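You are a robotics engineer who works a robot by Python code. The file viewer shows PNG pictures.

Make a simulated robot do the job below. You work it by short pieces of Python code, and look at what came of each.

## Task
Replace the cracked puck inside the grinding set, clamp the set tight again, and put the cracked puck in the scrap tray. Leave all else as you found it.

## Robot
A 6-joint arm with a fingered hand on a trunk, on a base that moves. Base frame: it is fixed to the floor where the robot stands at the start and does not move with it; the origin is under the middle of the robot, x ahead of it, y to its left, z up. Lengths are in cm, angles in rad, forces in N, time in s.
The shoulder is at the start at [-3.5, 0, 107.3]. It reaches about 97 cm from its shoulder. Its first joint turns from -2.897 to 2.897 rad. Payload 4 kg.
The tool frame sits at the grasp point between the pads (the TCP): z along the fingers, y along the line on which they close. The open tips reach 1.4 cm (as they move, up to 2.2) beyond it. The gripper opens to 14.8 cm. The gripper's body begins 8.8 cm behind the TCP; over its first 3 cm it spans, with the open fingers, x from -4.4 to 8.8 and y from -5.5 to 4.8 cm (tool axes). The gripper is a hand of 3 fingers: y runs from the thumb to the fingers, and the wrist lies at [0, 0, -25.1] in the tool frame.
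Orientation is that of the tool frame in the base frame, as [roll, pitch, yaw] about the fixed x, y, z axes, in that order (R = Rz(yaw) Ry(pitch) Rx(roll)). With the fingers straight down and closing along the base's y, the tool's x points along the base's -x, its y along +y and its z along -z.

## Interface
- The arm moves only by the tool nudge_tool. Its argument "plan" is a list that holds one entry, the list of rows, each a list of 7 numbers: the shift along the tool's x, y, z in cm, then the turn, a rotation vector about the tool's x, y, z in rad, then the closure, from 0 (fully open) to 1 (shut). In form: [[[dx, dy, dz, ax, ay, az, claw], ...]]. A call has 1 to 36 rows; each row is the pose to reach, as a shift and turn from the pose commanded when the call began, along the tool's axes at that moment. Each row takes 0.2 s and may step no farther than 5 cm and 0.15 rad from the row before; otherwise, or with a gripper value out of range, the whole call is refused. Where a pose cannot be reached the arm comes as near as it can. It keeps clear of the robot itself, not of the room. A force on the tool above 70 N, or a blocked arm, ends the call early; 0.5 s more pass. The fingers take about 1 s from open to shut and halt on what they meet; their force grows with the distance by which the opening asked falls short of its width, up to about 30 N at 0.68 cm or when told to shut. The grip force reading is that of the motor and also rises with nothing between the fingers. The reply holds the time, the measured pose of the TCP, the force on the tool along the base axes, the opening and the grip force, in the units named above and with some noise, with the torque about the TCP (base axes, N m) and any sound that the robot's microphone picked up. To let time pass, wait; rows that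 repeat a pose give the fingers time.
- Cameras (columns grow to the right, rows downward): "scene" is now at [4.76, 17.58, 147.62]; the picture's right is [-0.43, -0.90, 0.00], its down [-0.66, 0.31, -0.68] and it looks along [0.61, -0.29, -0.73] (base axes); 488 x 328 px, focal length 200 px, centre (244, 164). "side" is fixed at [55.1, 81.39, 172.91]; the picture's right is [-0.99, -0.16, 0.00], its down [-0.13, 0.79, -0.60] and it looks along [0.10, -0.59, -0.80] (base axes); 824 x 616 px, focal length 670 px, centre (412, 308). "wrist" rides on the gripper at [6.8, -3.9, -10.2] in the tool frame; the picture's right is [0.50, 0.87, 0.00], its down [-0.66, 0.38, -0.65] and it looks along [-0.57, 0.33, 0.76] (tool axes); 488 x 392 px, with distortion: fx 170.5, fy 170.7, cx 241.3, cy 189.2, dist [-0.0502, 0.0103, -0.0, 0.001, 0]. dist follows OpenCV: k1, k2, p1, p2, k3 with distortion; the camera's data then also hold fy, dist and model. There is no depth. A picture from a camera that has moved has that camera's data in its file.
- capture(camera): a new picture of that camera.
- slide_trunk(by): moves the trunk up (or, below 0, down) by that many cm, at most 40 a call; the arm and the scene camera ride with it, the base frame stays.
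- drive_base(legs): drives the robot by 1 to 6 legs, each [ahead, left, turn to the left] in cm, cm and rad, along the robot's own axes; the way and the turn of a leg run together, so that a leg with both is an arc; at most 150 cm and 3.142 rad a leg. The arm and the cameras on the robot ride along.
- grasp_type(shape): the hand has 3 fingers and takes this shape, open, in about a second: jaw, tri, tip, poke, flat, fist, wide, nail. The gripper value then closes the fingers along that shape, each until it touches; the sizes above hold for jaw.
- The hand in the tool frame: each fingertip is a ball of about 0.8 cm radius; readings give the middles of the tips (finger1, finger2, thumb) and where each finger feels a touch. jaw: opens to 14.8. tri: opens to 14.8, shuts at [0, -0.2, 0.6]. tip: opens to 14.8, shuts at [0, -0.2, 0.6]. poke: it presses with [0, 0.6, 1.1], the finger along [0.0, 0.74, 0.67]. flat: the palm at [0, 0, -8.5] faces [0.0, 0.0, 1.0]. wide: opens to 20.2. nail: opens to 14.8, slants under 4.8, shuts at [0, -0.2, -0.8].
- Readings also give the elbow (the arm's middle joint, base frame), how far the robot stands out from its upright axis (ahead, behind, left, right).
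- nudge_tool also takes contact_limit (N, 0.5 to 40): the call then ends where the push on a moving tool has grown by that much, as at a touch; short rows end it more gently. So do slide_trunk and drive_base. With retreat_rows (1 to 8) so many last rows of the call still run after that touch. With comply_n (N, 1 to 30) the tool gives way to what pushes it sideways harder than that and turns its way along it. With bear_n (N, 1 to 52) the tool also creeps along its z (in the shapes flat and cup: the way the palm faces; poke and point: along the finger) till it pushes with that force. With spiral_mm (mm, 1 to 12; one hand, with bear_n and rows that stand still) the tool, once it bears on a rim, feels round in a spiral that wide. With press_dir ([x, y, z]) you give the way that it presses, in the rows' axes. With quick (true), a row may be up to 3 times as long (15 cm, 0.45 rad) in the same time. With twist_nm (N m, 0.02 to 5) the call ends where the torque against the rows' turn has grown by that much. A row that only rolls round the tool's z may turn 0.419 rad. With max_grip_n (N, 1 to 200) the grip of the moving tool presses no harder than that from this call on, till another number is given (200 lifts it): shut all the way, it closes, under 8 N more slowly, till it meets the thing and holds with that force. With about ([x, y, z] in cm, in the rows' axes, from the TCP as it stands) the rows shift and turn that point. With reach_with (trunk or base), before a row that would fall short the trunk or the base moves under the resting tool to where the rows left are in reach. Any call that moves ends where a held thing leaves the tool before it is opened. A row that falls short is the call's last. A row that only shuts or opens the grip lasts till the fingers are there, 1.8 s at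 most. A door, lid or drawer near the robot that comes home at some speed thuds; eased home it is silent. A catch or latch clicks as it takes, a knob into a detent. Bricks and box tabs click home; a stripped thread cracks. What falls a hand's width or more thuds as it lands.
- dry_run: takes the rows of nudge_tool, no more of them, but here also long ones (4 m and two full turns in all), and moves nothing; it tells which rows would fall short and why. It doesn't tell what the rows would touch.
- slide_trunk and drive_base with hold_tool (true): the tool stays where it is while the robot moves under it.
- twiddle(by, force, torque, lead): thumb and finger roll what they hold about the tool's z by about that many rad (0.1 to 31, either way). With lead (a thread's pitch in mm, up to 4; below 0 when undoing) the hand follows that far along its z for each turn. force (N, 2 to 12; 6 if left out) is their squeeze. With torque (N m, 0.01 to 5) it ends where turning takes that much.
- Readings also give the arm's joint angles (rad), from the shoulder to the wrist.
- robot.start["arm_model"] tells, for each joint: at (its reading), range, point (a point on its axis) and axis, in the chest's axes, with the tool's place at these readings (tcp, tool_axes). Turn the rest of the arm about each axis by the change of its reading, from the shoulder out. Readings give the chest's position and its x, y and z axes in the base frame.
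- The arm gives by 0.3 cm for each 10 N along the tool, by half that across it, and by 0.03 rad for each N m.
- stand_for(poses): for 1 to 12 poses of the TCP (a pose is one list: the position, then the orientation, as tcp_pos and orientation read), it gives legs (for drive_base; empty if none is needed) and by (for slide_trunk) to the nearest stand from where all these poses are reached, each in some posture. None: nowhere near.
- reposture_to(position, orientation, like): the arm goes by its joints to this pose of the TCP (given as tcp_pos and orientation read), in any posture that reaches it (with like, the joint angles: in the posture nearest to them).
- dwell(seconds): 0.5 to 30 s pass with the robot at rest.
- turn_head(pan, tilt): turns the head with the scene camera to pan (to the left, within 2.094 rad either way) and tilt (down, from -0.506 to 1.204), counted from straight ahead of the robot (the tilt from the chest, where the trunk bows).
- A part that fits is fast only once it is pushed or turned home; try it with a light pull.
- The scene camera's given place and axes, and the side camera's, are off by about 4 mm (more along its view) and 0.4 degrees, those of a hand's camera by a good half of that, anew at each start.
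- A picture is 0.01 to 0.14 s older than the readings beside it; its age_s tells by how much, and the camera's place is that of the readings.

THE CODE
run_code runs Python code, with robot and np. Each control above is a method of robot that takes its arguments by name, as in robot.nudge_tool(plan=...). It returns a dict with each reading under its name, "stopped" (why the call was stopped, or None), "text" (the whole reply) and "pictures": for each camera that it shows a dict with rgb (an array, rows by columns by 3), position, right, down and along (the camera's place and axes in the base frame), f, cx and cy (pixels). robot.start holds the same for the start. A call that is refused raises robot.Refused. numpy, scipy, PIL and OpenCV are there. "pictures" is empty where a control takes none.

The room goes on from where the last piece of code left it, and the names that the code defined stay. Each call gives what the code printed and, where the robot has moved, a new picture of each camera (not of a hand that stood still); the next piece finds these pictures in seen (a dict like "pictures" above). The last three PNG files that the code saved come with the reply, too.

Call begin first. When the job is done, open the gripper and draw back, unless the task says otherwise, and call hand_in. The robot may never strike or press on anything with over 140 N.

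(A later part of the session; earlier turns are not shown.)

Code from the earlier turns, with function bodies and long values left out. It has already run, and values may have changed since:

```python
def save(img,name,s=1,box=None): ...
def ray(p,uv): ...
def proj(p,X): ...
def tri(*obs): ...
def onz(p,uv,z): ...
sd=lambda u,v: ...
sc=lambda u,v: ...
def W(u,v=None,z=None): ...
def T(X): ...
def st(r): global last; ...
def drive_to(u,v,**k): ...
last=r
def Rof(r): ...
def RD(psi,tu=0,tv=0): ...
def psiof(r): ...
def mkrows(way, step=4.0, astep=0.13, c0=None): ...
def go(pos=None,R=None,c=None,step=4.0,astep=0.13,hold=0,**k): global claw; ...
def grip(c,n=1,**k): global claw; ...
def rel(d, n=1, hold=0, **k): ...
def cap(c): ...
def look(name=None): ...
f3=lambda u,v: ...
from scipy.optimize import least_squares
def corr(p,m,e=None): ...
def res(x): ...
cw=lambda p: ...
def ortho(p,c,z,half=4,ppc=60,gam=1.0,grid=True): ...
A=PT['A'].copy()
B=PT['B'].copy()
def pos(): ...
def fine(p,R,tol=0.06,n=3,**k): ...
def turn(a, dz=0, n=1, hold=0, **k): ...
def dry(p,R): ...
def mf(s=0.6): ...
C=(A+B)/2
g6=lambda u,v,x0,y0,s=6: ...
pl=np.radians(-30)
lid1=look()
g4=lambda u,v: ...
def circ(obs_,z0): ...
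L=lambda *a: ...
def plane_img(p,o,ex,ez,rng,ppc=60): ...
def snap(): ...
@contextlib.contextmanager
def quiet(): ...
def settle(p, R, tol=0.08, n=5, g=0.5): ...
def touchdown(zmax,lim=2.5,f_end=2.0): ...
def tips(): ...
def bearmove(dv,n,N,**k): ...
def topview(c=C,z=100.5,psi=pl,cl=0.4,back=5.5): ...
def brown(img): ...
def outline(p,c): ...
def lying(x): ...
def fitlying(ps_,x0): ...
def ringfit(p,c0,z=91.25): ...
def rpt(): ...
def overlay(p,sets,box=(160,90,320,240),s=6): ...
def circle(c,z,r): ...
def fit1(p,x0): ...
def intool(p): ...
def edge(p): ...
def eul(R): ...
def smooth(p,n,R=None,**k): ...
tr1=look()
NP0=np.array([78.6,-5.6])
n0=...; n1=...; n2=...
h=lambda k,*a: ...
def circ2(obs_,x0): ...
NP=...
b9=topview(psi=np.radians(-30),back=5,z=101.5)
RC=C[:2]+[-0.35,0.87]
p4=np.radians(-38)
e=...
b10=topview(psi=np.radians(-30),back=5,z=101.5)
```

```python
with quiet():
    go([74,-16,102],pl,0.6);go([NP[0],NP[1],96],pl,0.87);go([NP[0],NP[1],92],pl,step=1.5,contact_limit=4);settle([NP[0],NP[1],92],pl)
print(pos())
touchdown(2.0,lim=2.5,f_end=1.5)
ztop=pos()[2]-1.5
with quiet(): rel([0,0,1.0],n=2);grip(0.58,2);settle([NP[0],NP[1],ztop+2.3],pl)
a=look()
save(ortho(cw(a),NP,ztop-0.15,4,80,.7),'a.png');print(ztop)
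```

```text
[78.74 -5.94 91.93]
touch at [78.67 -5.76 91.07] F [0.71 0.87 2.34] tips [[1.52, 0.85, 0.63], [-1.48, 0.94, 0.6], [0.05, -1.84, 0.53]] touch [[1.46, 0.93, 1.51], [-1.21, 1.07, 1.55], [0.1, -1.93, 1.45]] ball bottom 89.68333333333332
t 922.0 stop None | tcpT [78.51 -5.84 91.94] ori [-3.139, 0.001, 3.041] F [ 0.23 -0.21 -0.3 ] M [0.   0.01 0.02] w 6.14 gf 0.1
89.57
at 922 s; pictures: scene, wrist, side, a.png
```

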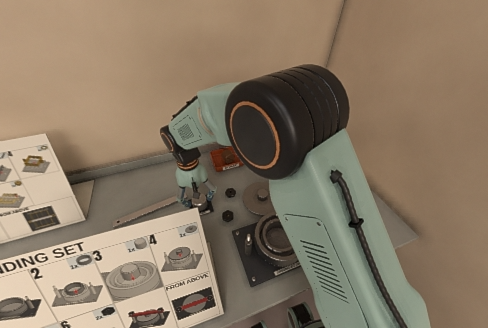

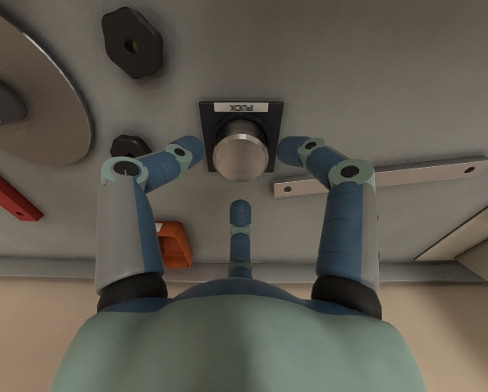

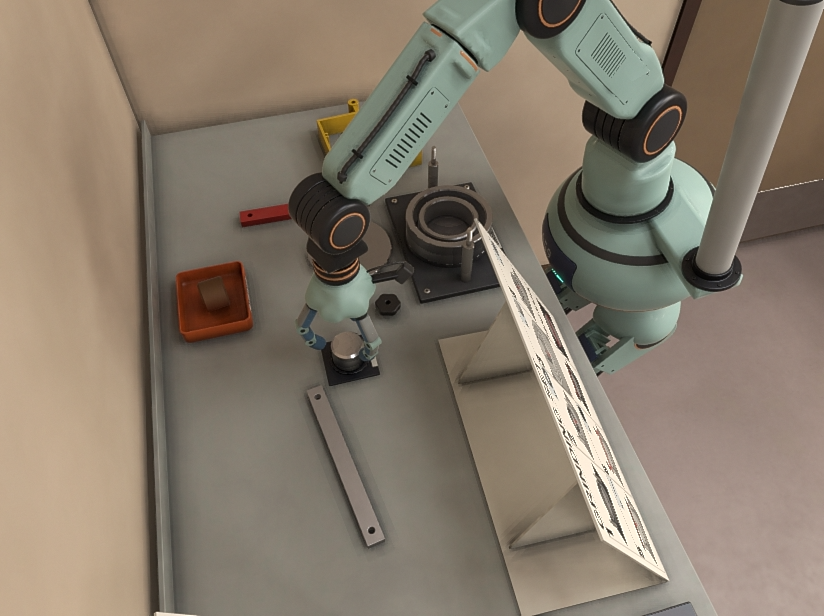

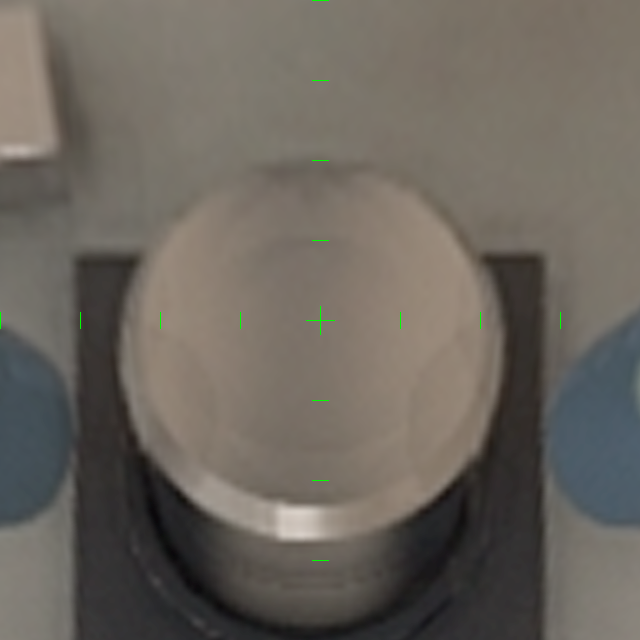

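```python
NPc=np.array([78.45,-5.77])
r=go([*NPc,89.6],pl,step=1,contact_limit=4);assert not r['stopped']
print(settle([*NPc,89.1],pl))
grip(1.0,3,max_grip_n=6);mf();tips()
grip(1.0,2,max_grip_n=20);mf();tips()
NPG=pos().copy();q0=look()
r=rel([0,0,1.5],n=10);f=mf();tips();q1=look()
save(np.hstack([x['rgb'][110:230,185:300] for x in (q0,q1)]),'a.png',5)
```

```text
t 923.3 stop None | tcpT [78.41 -5.69 89.77] ori [3.137, -0.001, 3.04] F [ 0.41 -0.07 -1.1 ] M [0.02 0.01 0.02] w 6.14 gf 0.1
[78.5  -5.74 89.09]
t 927.3 stop None | tcpT [78.49 -5.78 89.08] ori [-3.139, 0.001, 3.039] F [-0.53 -1.41  0.3 ] M [-0.02  0.02 -0.03] w 4.33 gf 6.0
  pos [78.49 -5.77 89.08] meanF [-0.21 -1.14 -0.01] M [-0.03  0.01 -0.01]
   r [2.78 3.19 3.02] z [0.63 0.6  0.54] abs z [88.45 88.48 88.54] touch [[1.82, 1.09, 0.53], [-2.42, 1.24, 0.56], [-0.01, -2.47, 0.57]] gf 5.5
t 928.6 stop None | tcpT [78.35 -5.85 89.02] ori [-3.137, 0.001, 3.039] F [-1.54 -0.73  0.9 ] M [-0.06  0.01  0.02] w 4.34 gf 20.0
  pos [78.35 -5.85 89.02] meanF [-1.04 -0.32  0.32] M [-0.07  0.01  0.  ]
   r [2.73 3.19 2.88] z [0.54 0.58 0.63] abs z [88.48 88.44 88.39] touch [[1.83, 1.16, 0.51], [-2.34, 1.33, 0.59], [-0.03, -2.6, 0.64]] gf 19.6
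t 929.7 stop None | tcpT [78.35 -5.85 89.02] ori [-3.137, 0.001, 3.039] F [-1.21 -0.   -0.6 ] M [-0.06  0.02  0.03] w 4.34 gf 19.8
t 932.0 stop None | tcpT [78.45 -5.7  90.65] ori [-3.139, 0.001, 3.039] F [-0.54  0.02 -6.4 ] M [ 0.03 -0.   -0.01] w 4.34 gf 20.8
  pos [78.45 -5.7  90.62] meanF [-0.2  -0.27 -5.84] M [-0.03  0.03  0.  ]
   r [2.73 3.19 2.88] z [0.54 0.58 0.58] abs z [90.08 90.04 90.04] touch [[1.81, 1.14, 0.48], [-2.41, 1.25, 0.58], [0.0, -2.51, 0.55]] gf 20.2
t 933.1 stop None | tcpT [78.45 -5.7  90.62] ori [-3.139, 0.001, 3.039] F [ 0.39  0.37 -5.5 ] M [-0.    0.02  0.  ] w 4.31 gf 20.0
at 933 s; pictures: scene, wrist, side, a.png
```

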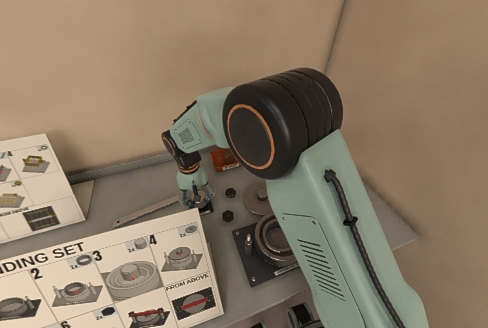

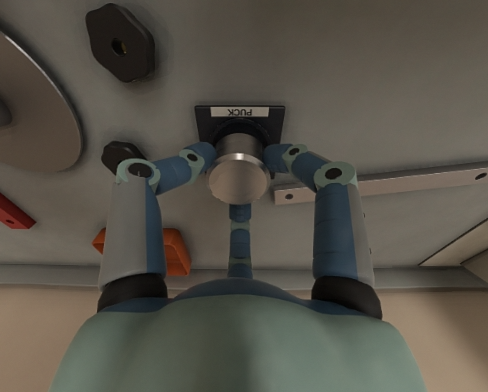

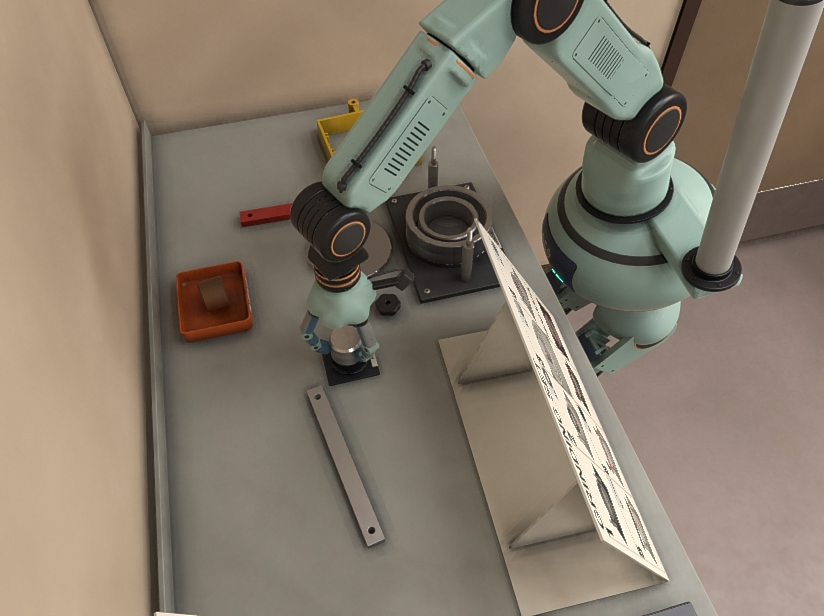

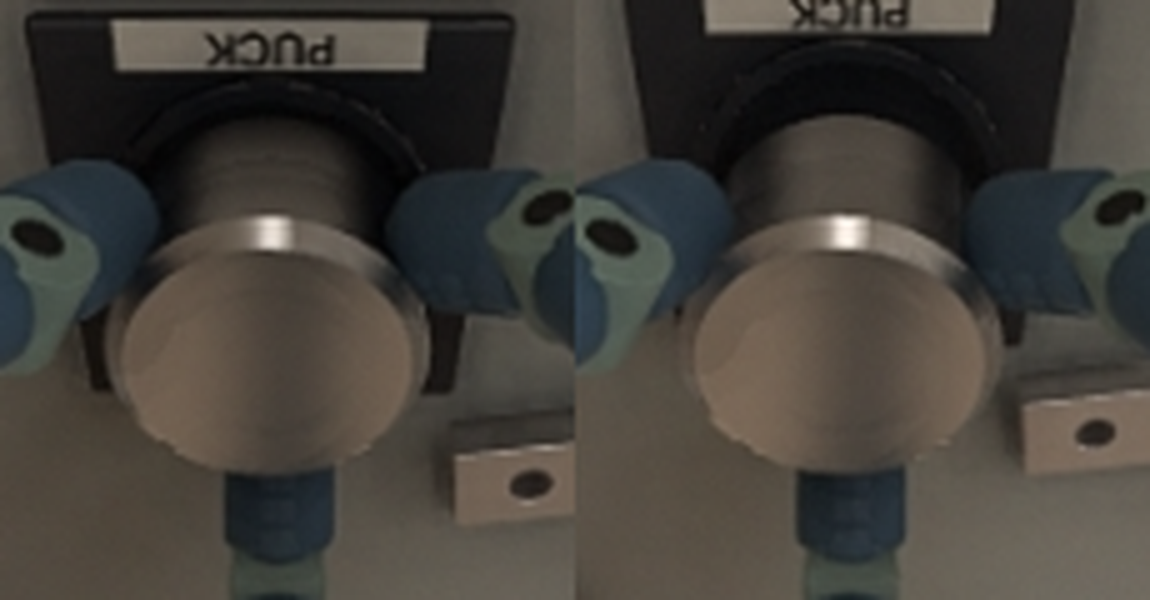

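```python
smooth([78.4,-5.8,97],14)
smooth([72,-25.8,97],22)
tg=np.array([56.63-0.2,-25.88+0.12])
smooth([*tg,97],20);f=mf();tips();assert f[2]<-4.5
print(settle([*tg,96.5],pl))
q2=look()
r=rel([0,0,-4.3],n=12,contact_limit=4);assert not r['stopped']
print(settle([*tg,92.2],pl))
r=rel([0,0,-1.4],n=14,contact_limit=4);f=mf();tips()
q3=look()
save(np.hstack([x['rgb'][90:240,160:320] for x in (q2,q3)]),'a.png',5)
```

```text
t 936.2 stop None | tcpT [78.36 -5.89 97.08] ori [-3.139, 0.001, 3.039] F [-0.18  0.08 -6.3 ] M [-0.01  0.   -0.02] w 4.32 gf 20.4
t 940.9 stop None | tcpT [ 72.13 -25.82  96.94] ori [-3.14, 0.0, 3.039] F [-0.81  0.15 -6.  ] M [ 0.03  0.02 -0.03] w 4.32 gf 20.2
t 945.3 stop None | tcpT [ 56.57 -25.91  96.91] ori [-3.139, 0.001, 3.039] F [-1.08  0.05 -6.6 ] M [ 0.03  0.03 -0.01] w 4.31 gf 20.4
  pos [ 56.58 -25.92  96.91] meanF [-0.25  0.1  -5.87] M [-0.02  0.06 -0.02]
   r [2.68 3.13 2.88] z [0.49 0.61 0.58] abs z [96.42 96.3  96.33] touch [[1.87, 1.1, 0.54], [-2.38, 1.33, 0.62], [-0.01, -2.52, 0.56]] gf 20.7
[ 56.39 -25.7   96.49]
t 949.1 stop None | tcpT [ 56.39 -25.7   96.48] ori [3.137, -0.004, 3.043] F [-1.4  0.3 -5.6] M [-0.02 -0.02  0.  ] w 4.34 gf 20.3
t 952.0 stop None | tcpT [ 56.38 -25.83  92.26] ori [3.137, -0.004, 3.043] F [-0.24  0.44 -7.1 ] M [-0.01 -0.    0.01] w 4.34 gf 20.3
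[ 56.44 -25.78  92.17]
t 957.5 stop stopped in row 12: the force on the tool changed by as much as was asked; the commanded pose now lies on the row's line, as far along as the tool got | tcpT [ 56.45 -25.76  91.34] ori [3.136, -0.002, 3.044] F [ 0.61  0.38 -5.2 ] M [ 0.03 -0.01 -0.01] w 4.39 gf 20.1
  pos [ 56.42 -25.76  91.32] meanF [ 0.55 -0.89 -4.63] M [ 0.04  0.01 -0.02]
   r [2.68 3.15 2.88] z [0.49 0.56 0.58] abs z [90.83 90.76 90.74] touch [[2.02, 1.29, 0.54], [-2.44, 1.18, 0.57], [0.02, -2.51, 0.59]] gf 19.0
t 958.6 stop None | tcpT [ 56.42 -25.76  91.32] ori [3.136, -0.004, 3.044] F [ 0.92 -1.84 -4.4 ] M [ 0.09  0.03 -0.02] w 4.33 gf 19.9
at 959 s; pictures: scene, wrist, side, a.png
```

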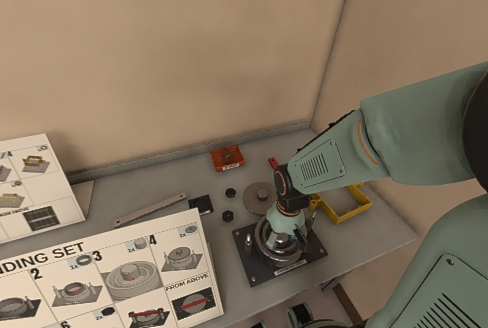

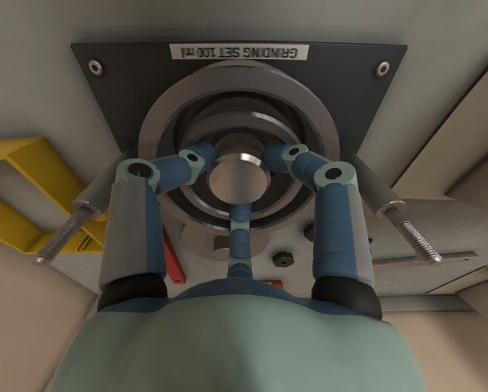

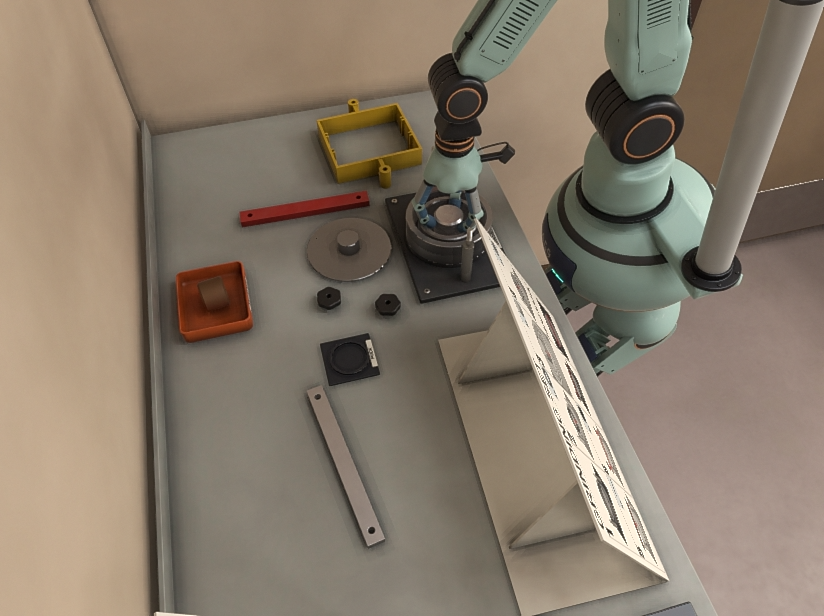

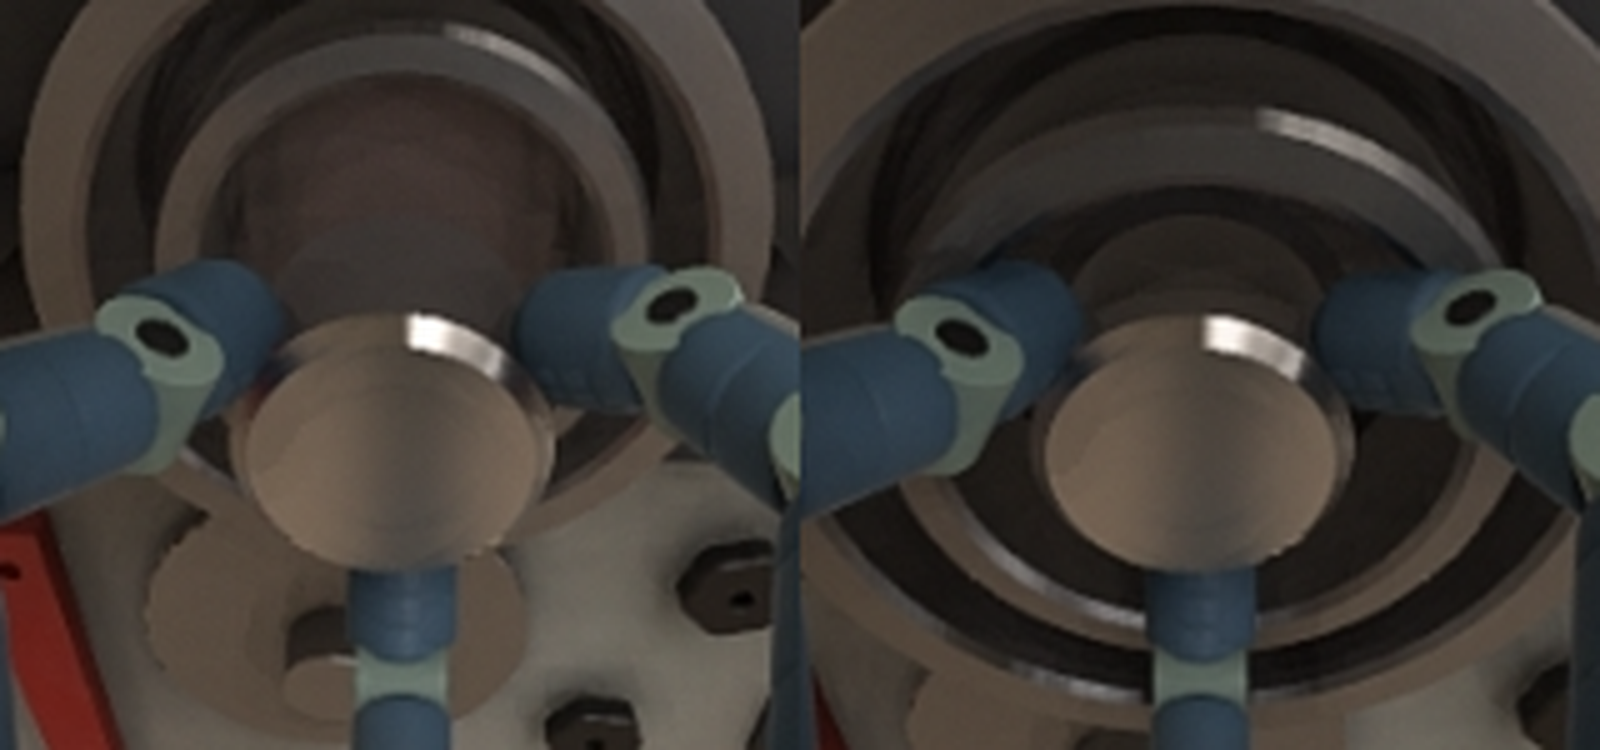

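```python
rel([0.04,-0.08,-0.2],n=2);f=mf();tips()
for g in (12,8,6,5,4,3):
    with quiet(): r=grip(1.0,3,max_grip_n=g)
    f=mf();print(g,last['grip_force'],[l for l in r['text'].split('\n') if 'sound' in l or 'heard' in l])
tips()
q4=look()
save(np.hstack([x['rgb'][90:240,160:320] for x in (q3,q4)]),'a.png',5)
```

```text
t 959.5 stop None | tcpT [ 56.46 -25.88  91.4 ] ori [3.133, -0.004, 3.045] F [ 0.11 -1.7  -0.9 ] M [ 0.09  0.01 -0.03] w 4.37 gf 19.9
  pos [ 56.46 -25.88  91.4 ] meanF [ 0.06 -0.83 -0.64] M [ 0.16 -0.02 -0.02]
   r [2.68 3.27 2.88] z [0.49 0.59 0.58] abs z [90.91 90.81 90.82] touch [[2.23, 1.29, 0.48], [-2.62, 1.41, 0.48], [0.03, -2.48, 0.67]] gf 20.4
  pos [ 56.47 -25.85  91.4 ] meanF [ 0.58  0.43 -0.79] M [ 0.09 -0.03  0.  ]
12 12.5 []
  pos [ 56.48 -25.85  91.4 ] meanF [ 0.59  0.47 -0.37] M [ 0.09 -0.01 -0.01]
8 7.8 []
  pos [ 56.47 -25.86  91.42] meanF [0.09 0.13 0.06] M [ 0.09 -0.01 -0.06]
6 5.5 []
  pos [ 56.48 -25.87  91.44] meanF [1.09 0.16 0.86] M [ 0.1  -0.05 -0.06]
5 5.2 []
  pos [ 56.48 -25.87  91.43] meanF [ 0.72 -0.07  0.71] M [ 0.07 -0.01 -0.05]
4 3.9 []
  pos [ 56.48 -25.87  91.44] meanF [ 0.94 -0.64  0.93] M [ 0.1  -0.02 -0.04]
3 2.8 []
   r [2.79 3.25 2.94] z [0.65 0.6  0.61] abs z [90.79 90.84 90.83] touch [[2.85, 1.62, 0.38], [-2.98, 1.73, 0.44], [0.06, -3.1, 0.55]] gf 2.8
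t 969.8 stop None | tcpT [ 56.43 -25.94  91.27] ori [3.139, -0.004, 3.043] F [ 0.31 -1.02  0.3 ] M [ 0.12 -0.01 -0.06] w 4.37 gf 3.4
at 970 s; pictures: scene, wrist, side, a.png
```

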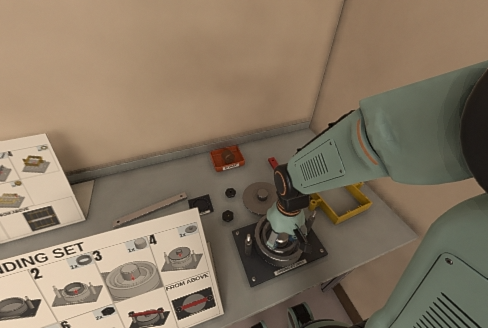

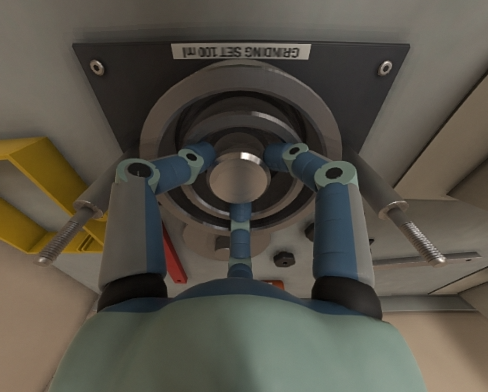

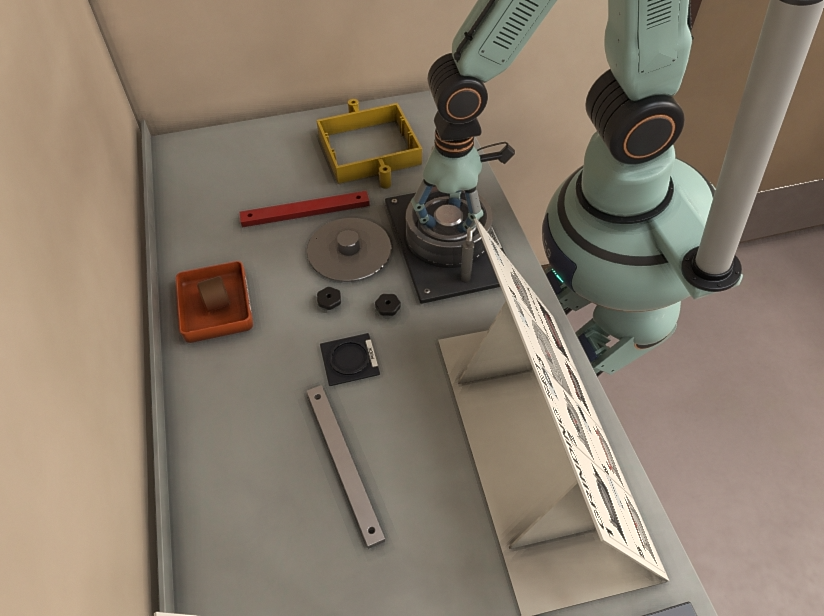

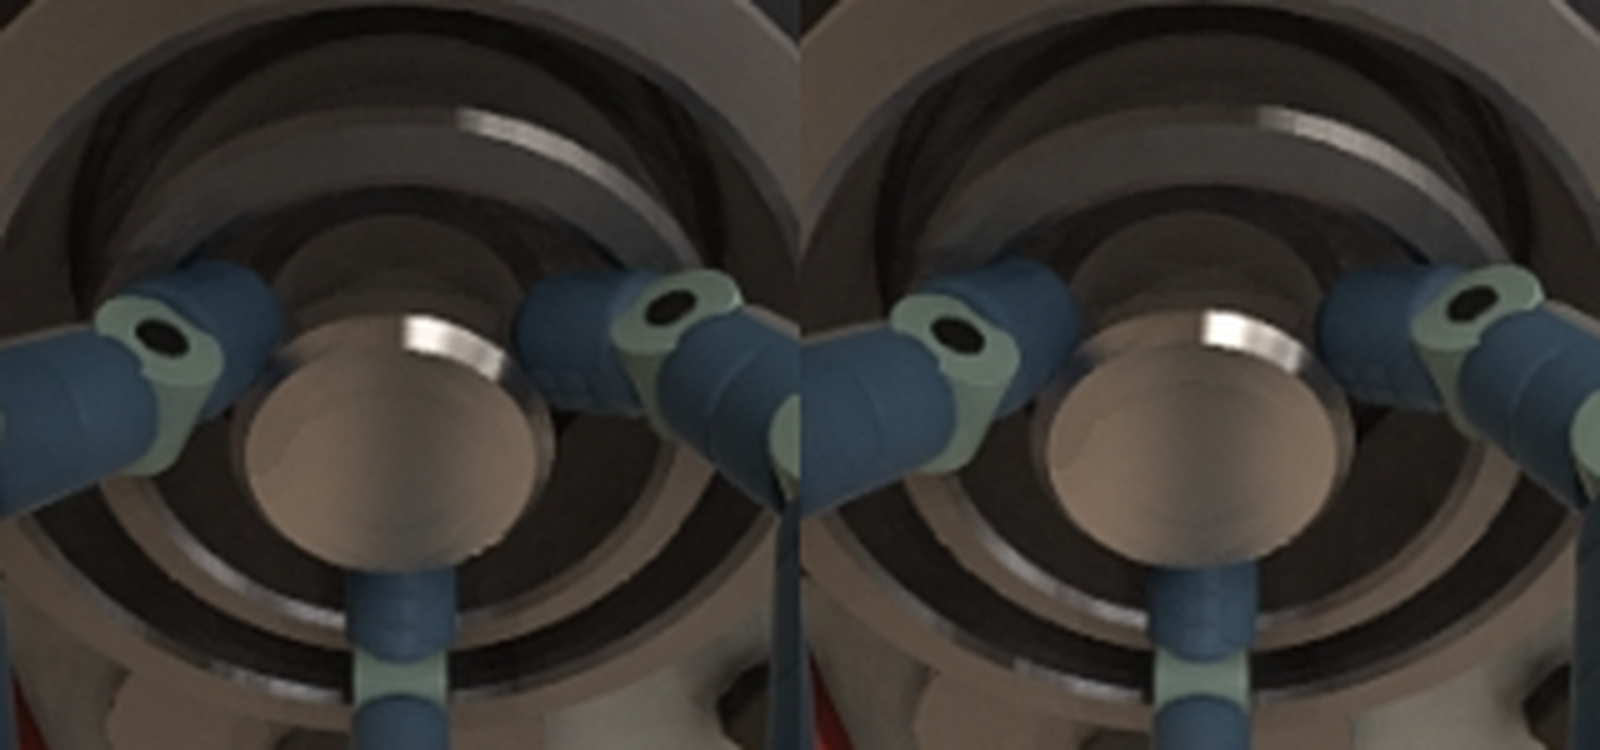

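```python
qs=[q4]
for i in range(3):
    r=rel([0,0,0.1],hold=2);f=mf();tips()
    print([l for l in r['text'].split('\n') if 'sound' in l or 'heard' in l])
    with quiet(): qs.append(look())
    # top face's near edge in the picture tells the slide
save(np.hstack([x['rgb'][120:230,195:285] for x in qs]),'a.png',4.5)
```

```text
t 970.5 stop None | tcpT [ 56.44 -25.95  91.31] ori [3.14, -0.004, 3.043] F [-0.25 -0.55 -2.7 ] M [ 0.09  0.   -0.04] w 4.36 gf 3.2
  pos [ 56.43 -25.95  91.3 ] meanF [-0.28 -0.27 -2.33] M [ 0.1  -0.    0.04]
   r [2.84 3.25 2.94] z [0.63 0.6  0.61] abs z [90.67 90.7  90.69] touch [[2.91, 1.61, 0.39], [-2.95, 1.58, 0.53], [0.02, -2.92, 0.6]] gf 2.8
[]
t 972.4 stop None | tcpT [ 56.44 -25.9   91.41] ori [-3.141, -0.002, 3.043] F [ 0.28 -0.35 -3.3 ] M [0.02 0.   0.03] w 4.34 gf 2.8
  pos [ 56.44 -25.9   91.41] meanF [-0.16 -0.27 -2.47] M [-0.01 -0.    0.01]
   r [2.89 3.32 2.94] z [0.57 0.59 0.61] abs z [90.84 90.82 90.8 ] touch [[2.5, 1.39, 0.5], [-2.69, 1.53, 0.54], [0.01, -2.84, 0.64]] gf 3.2
[]
t 974.2 stop None | tcpT [ 56.46 -25.96  91.57] ori [-3.141, -0.002, 3.043] F [-0.16 -0.36 -4.  ] M [-0.01  0.    0.  ] w 4.37 gf 2.6
  pos [ 56.46 -25.96  91.57] meanF [-0.52 -0.28 -3.16] M [ 0.04 -0.07  0.01]
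   r [2.89 3.32 3.  ] z [0.57 0.59 0.66] abs z [91.   90.98 90.91] touch [[1.94, 1.07, 0.6], [-2.37, 1.27, 0.53], [-0.08, -2.42, 0.63]] gf 3.3
[]
at 975 s; pictures: scene, wrist, side, a.png
```

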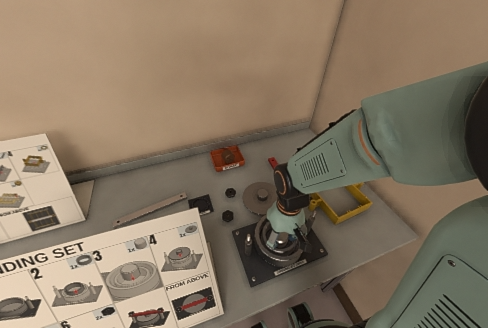

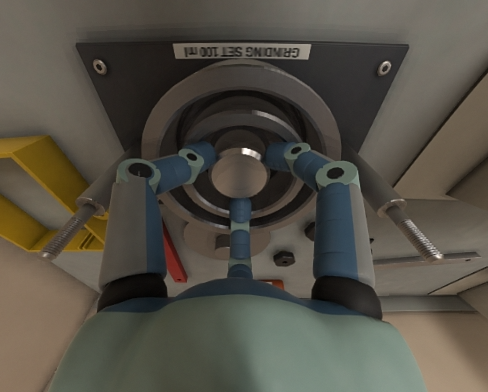

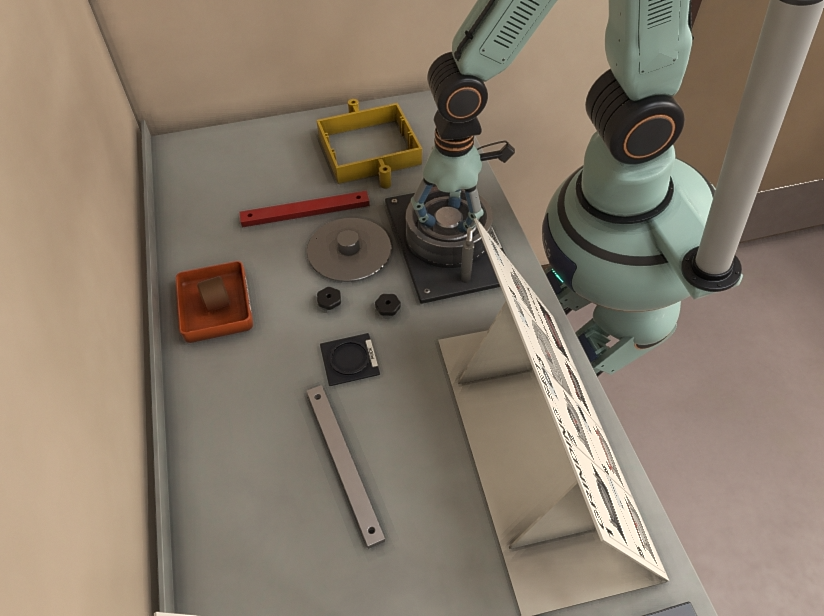

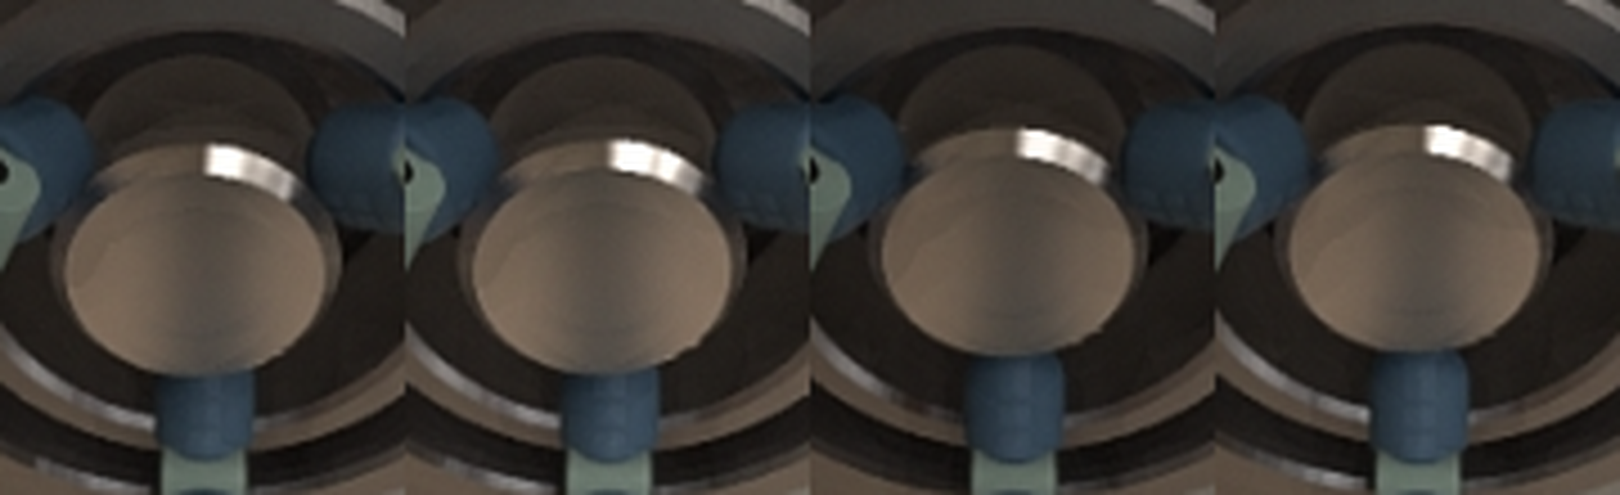

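```python
rows=[[0,0,-0.05,0,0,0,0.68],[0,0,-0.15,0,0,0,0.675],[0,0,-0.3,0,0,0,0.67],[0,0,-0.6,0,0,0,0.66],[0,0,-1.2,0,0,0,0.64],[0,0,-2.5,0,0,0,0.62]]
r=st(robot.nudge_tool(plan=[rows]));claw=0.62;tips()
with quiet(): go([C[0]+1,C[1],101.5],None,0.4)
b11=topview(psi=np.radians(-30),back=5,z=101.5)
save(ortho(cw(b11),C,91.35,8,50,.7),'a.png')
save(cap('side')['rgb'],'b.png',8,(380,140,510,280))
```

```text
t 977.0 stop None | tcpT [ 56.44 -25.81  93.95] ori [-3.141, -0.002, 3.043] F [ 0.63 -0.06  0.8 ] M [ 0.01 -0.    0.01] w 5.55 gf 0.1
   r [3.55 3.54 3.75] z [0.6  0.62 0.69] abs z [93.35 93.33 93.26] touch None gf 0.1
at 979 s; pictures: scene, wrist, side, a.png, b.png
```

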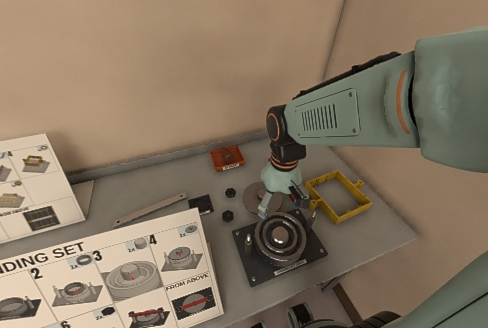

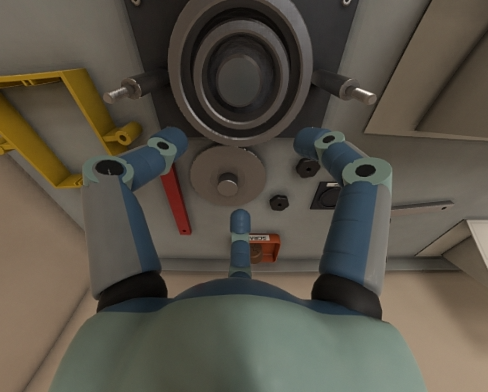

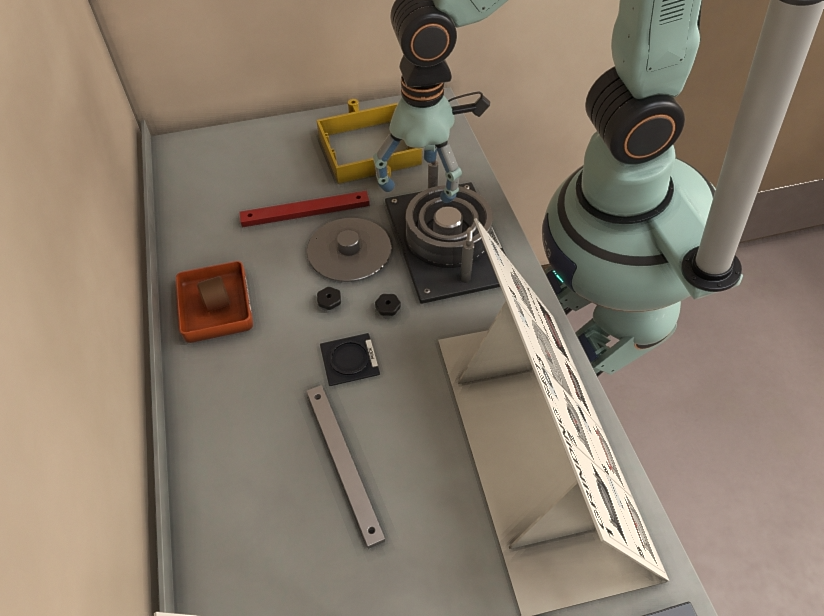

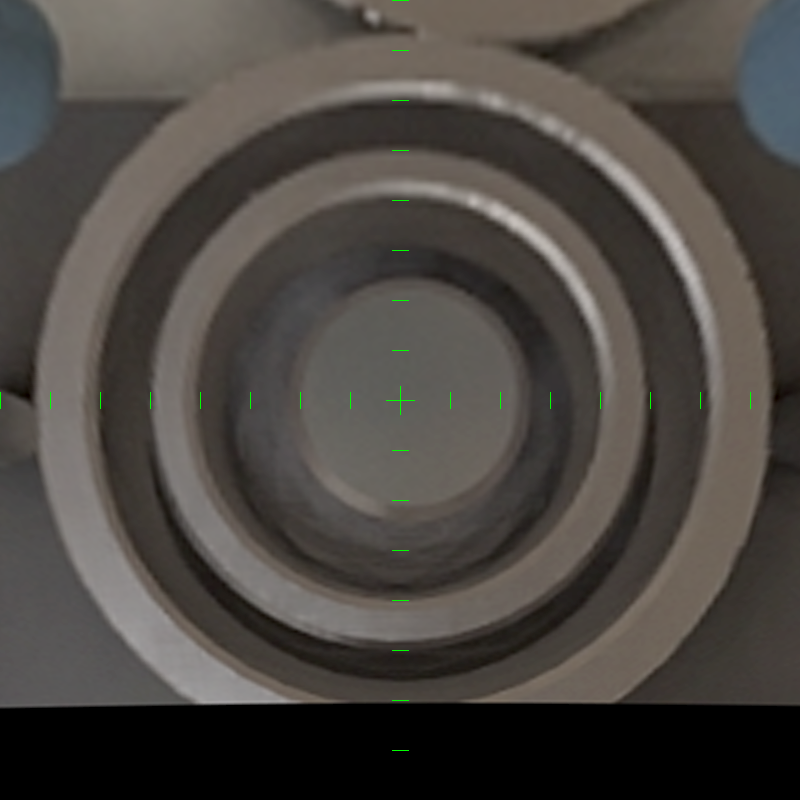

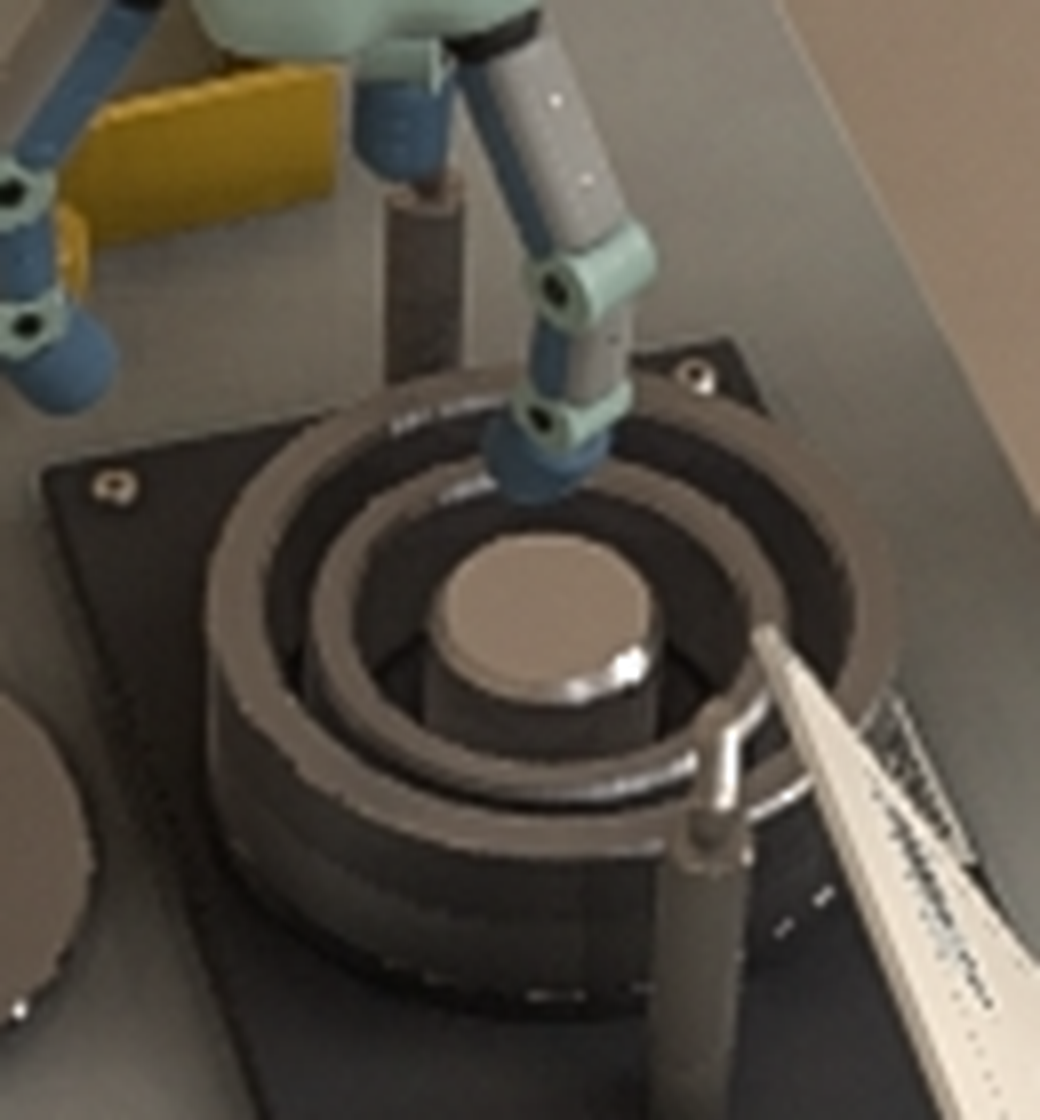

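```python
LC=np.array([74.16,-28.16])
with quiet():
    go([*LC,101],pl,0.6);go([*LC,92],pl,step=2.5);settle([*LC,91.5],pl);l0=look()
save(np.hstack([ortho(cw(l0),LC,88.2,3,100,.7),ortho(cw(l0),LC,85.75,9,100/3,.7)]),'a.png')
```

```text
at 984 s; pictures: scene, wrist, side, a.png
```

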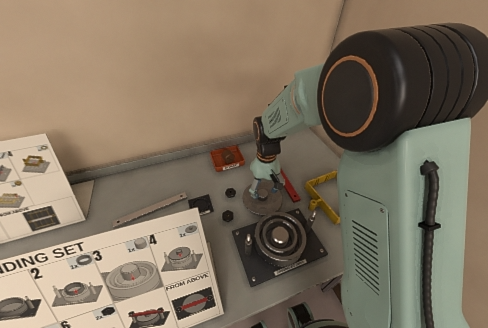

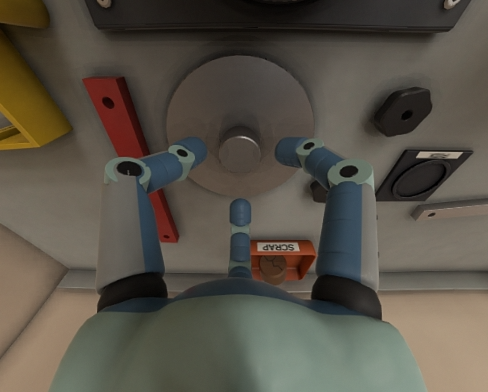

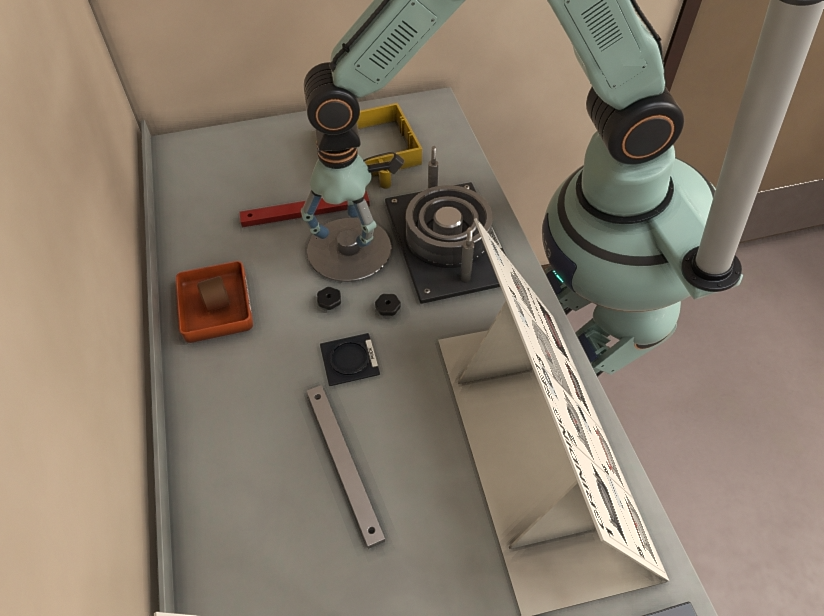

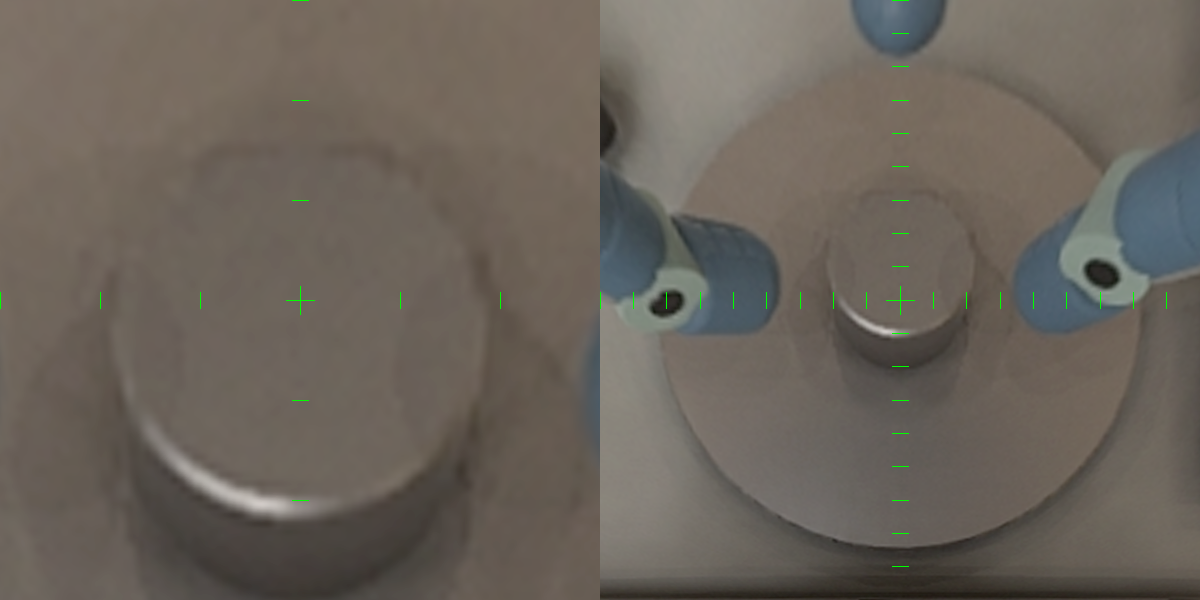

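```python
LC2=LC+[-0.05,0]
r=go([*LC2,88.2],pl,step=1,contact_limit=4);assert not r['stopped']
print(settle([*LC2,87.6],pl))
grip(1.0,3,max_grip_n=8);mf();tips()
grip(1.0,2,max_grip_n=30);mf();tips()
LG=pos().copy();l1=look()
def gripoff():
    ft=np.array(last['fingertips']);r_=np.hypot(ft[:,0],ft[:,1]);n=np.array([[.866,.5],[-.866,.5],[0,-1]])
    o=2/3*r_@n;return T(Rof(last)@[o[0],o[1],0])[:2]
print(gripoff())
r=rel([0,0,1.5],n=8);f=mf();tips();assert f[2]<-9
smooth([*LC2,97],16)
smooth([68,C[1],97],12)
smooth([C[0],C[1],96.5],18);f=mf();tips();print(gripoff())
l2=look()
save(np.hstack([lid1['rgb'][20:240,120:360],l1['rgb'][20:240,120:360],l2['rgb'][20:240,120:360]]),'a.png',2.3)
```

```text
t 985.4 stop None | tcpT [ 74.05 -28.31  88.06] ori [3.141, -0.001, 3.042] F [-0.21 -0.23 -0.3 ] M [-0.03 -0.03  0.02] w 5.84 gf 0.0
[ 74.07 -28.14  87.56]
t 989.6 stop None | tcpT [ 74.04 -28.13  87.57] ori [-3.137, 0.0, 3.041] F [ 0.36 -0.16  0.4 ] M [-0.01 -0.02  0.01] w 3.49 gf 5.6
  pos [ 74.03 -28.14  87.56] meanF [-0.25 -0.37 -0.15] M [-0.01  0.    0.  ]
   r [2.49 2.44 2.54] z [0.63 0.41 0.53] abs z [86.93 87.15 87.03] touch [[1.6, 1.04, 0.58], [-1.68, 0.88, 0.44], [-0.06, -1.98, 0.59]] gf 5.1
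t 990.8 stop None | tcpT [ 74.02 -28.2   87.55] ori [3.14, 0.001, 3.043] F [-1.31 -0.95 -0.4 ] M [-0.04  0.04  0.01] w 3.54 gf 21.1
  pos [ 74.04 -28.2   87.55] meanF [-1.39 -1.33 -0.02] M [-0.02  0.04  0.01]
   r [2.36 2.31 2.37] z [0.51 0.43 0.56] abs z [87.04 87.12 86.99] touch [[1.61, 1.02, 0.43], [-1.61, 1.0, 0.49], [-0.02, -1.92, 0.51]] gf 21.6
t 991.9 stop None | tcpT [ 74.04 -28.2   87.55] ori [3.14, 0.001, 3.043] F [-1.83 -1.37  0.4 ] M [-0.04  0.02  0.  ] w 3.54 gf 21.7
[-0.03 -0.01]
t 993.9 stop None | tcpT [ 74.05 -28.2   89.15] ori [3.14, 0.001, 3.043] F [ -1.06  -0.4  -11.6 ] M [0.03 0.02 0.  ] w 3.54 gf 29.8
  pos [ 74.07 -28.2   89.12] meanF [  0.15   0.04 -11.61] M [-0.05  0.01  0.01]
   r [2.47 2.31 2.41] z [0.47 0.43 0.53] abs z [88.65 88.69 88.59] touch [[1.46, 1.05, 0.53], [-1.53, 0.94, 0.48], [0.01, -1.78, 0.48]] gf 30.0
t 998.0 stop None | tcpT [ 74.23 -28.27  97.08] ori [3.14, 0.001, 3.043] F [ -0.31  -0.19 -11.9 ] M [ 0.02  0.02 -0.02] w 3.56 gf 30.2
t 1000.6 stop None | tcpT [ 67.96 -25.83  96.89] ori [3.14, 0.001, 3.043] F [ -0.21  -0.23 -11.3 ] M [-0.   -0.01 -0.01] w 3.54 gf 30.4
t 1004.7 stop None | tcpT [ 56.66 -25.64  96.69] ori [3.14, 0.001, 3.043] F [ -0.73  -0.88 -11.5 ] M [0. 0. 0.] w 3.49 gf 29.8
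  pos [ 56.66 -25.64  96.69] meanF [ -0.32   0.01 -11.29] M [0.05 0.03 0.  ]
   r [2.27 2.36 2.29] z [0.51 0.54 0.48] abs z [96.18 96.15 96.21] touch [[1.47, 1.07, 0.51], [-1.66, 0.99, 0.53], [0.05, -1.82, 0.56]] gf 30.2
[ 0.05 -0.01]
t 1005.8 stop None | tcpT [ 56.66 -25.64  96.69] ori [3.14, 0.001, 3.043] F [  0.37  -0.39 -11.4 ] M [-0.02  0.02  0.  ] w 3.49 gf 29.5
at 1006 s; pictures: scene, wrist, side, a.png
```

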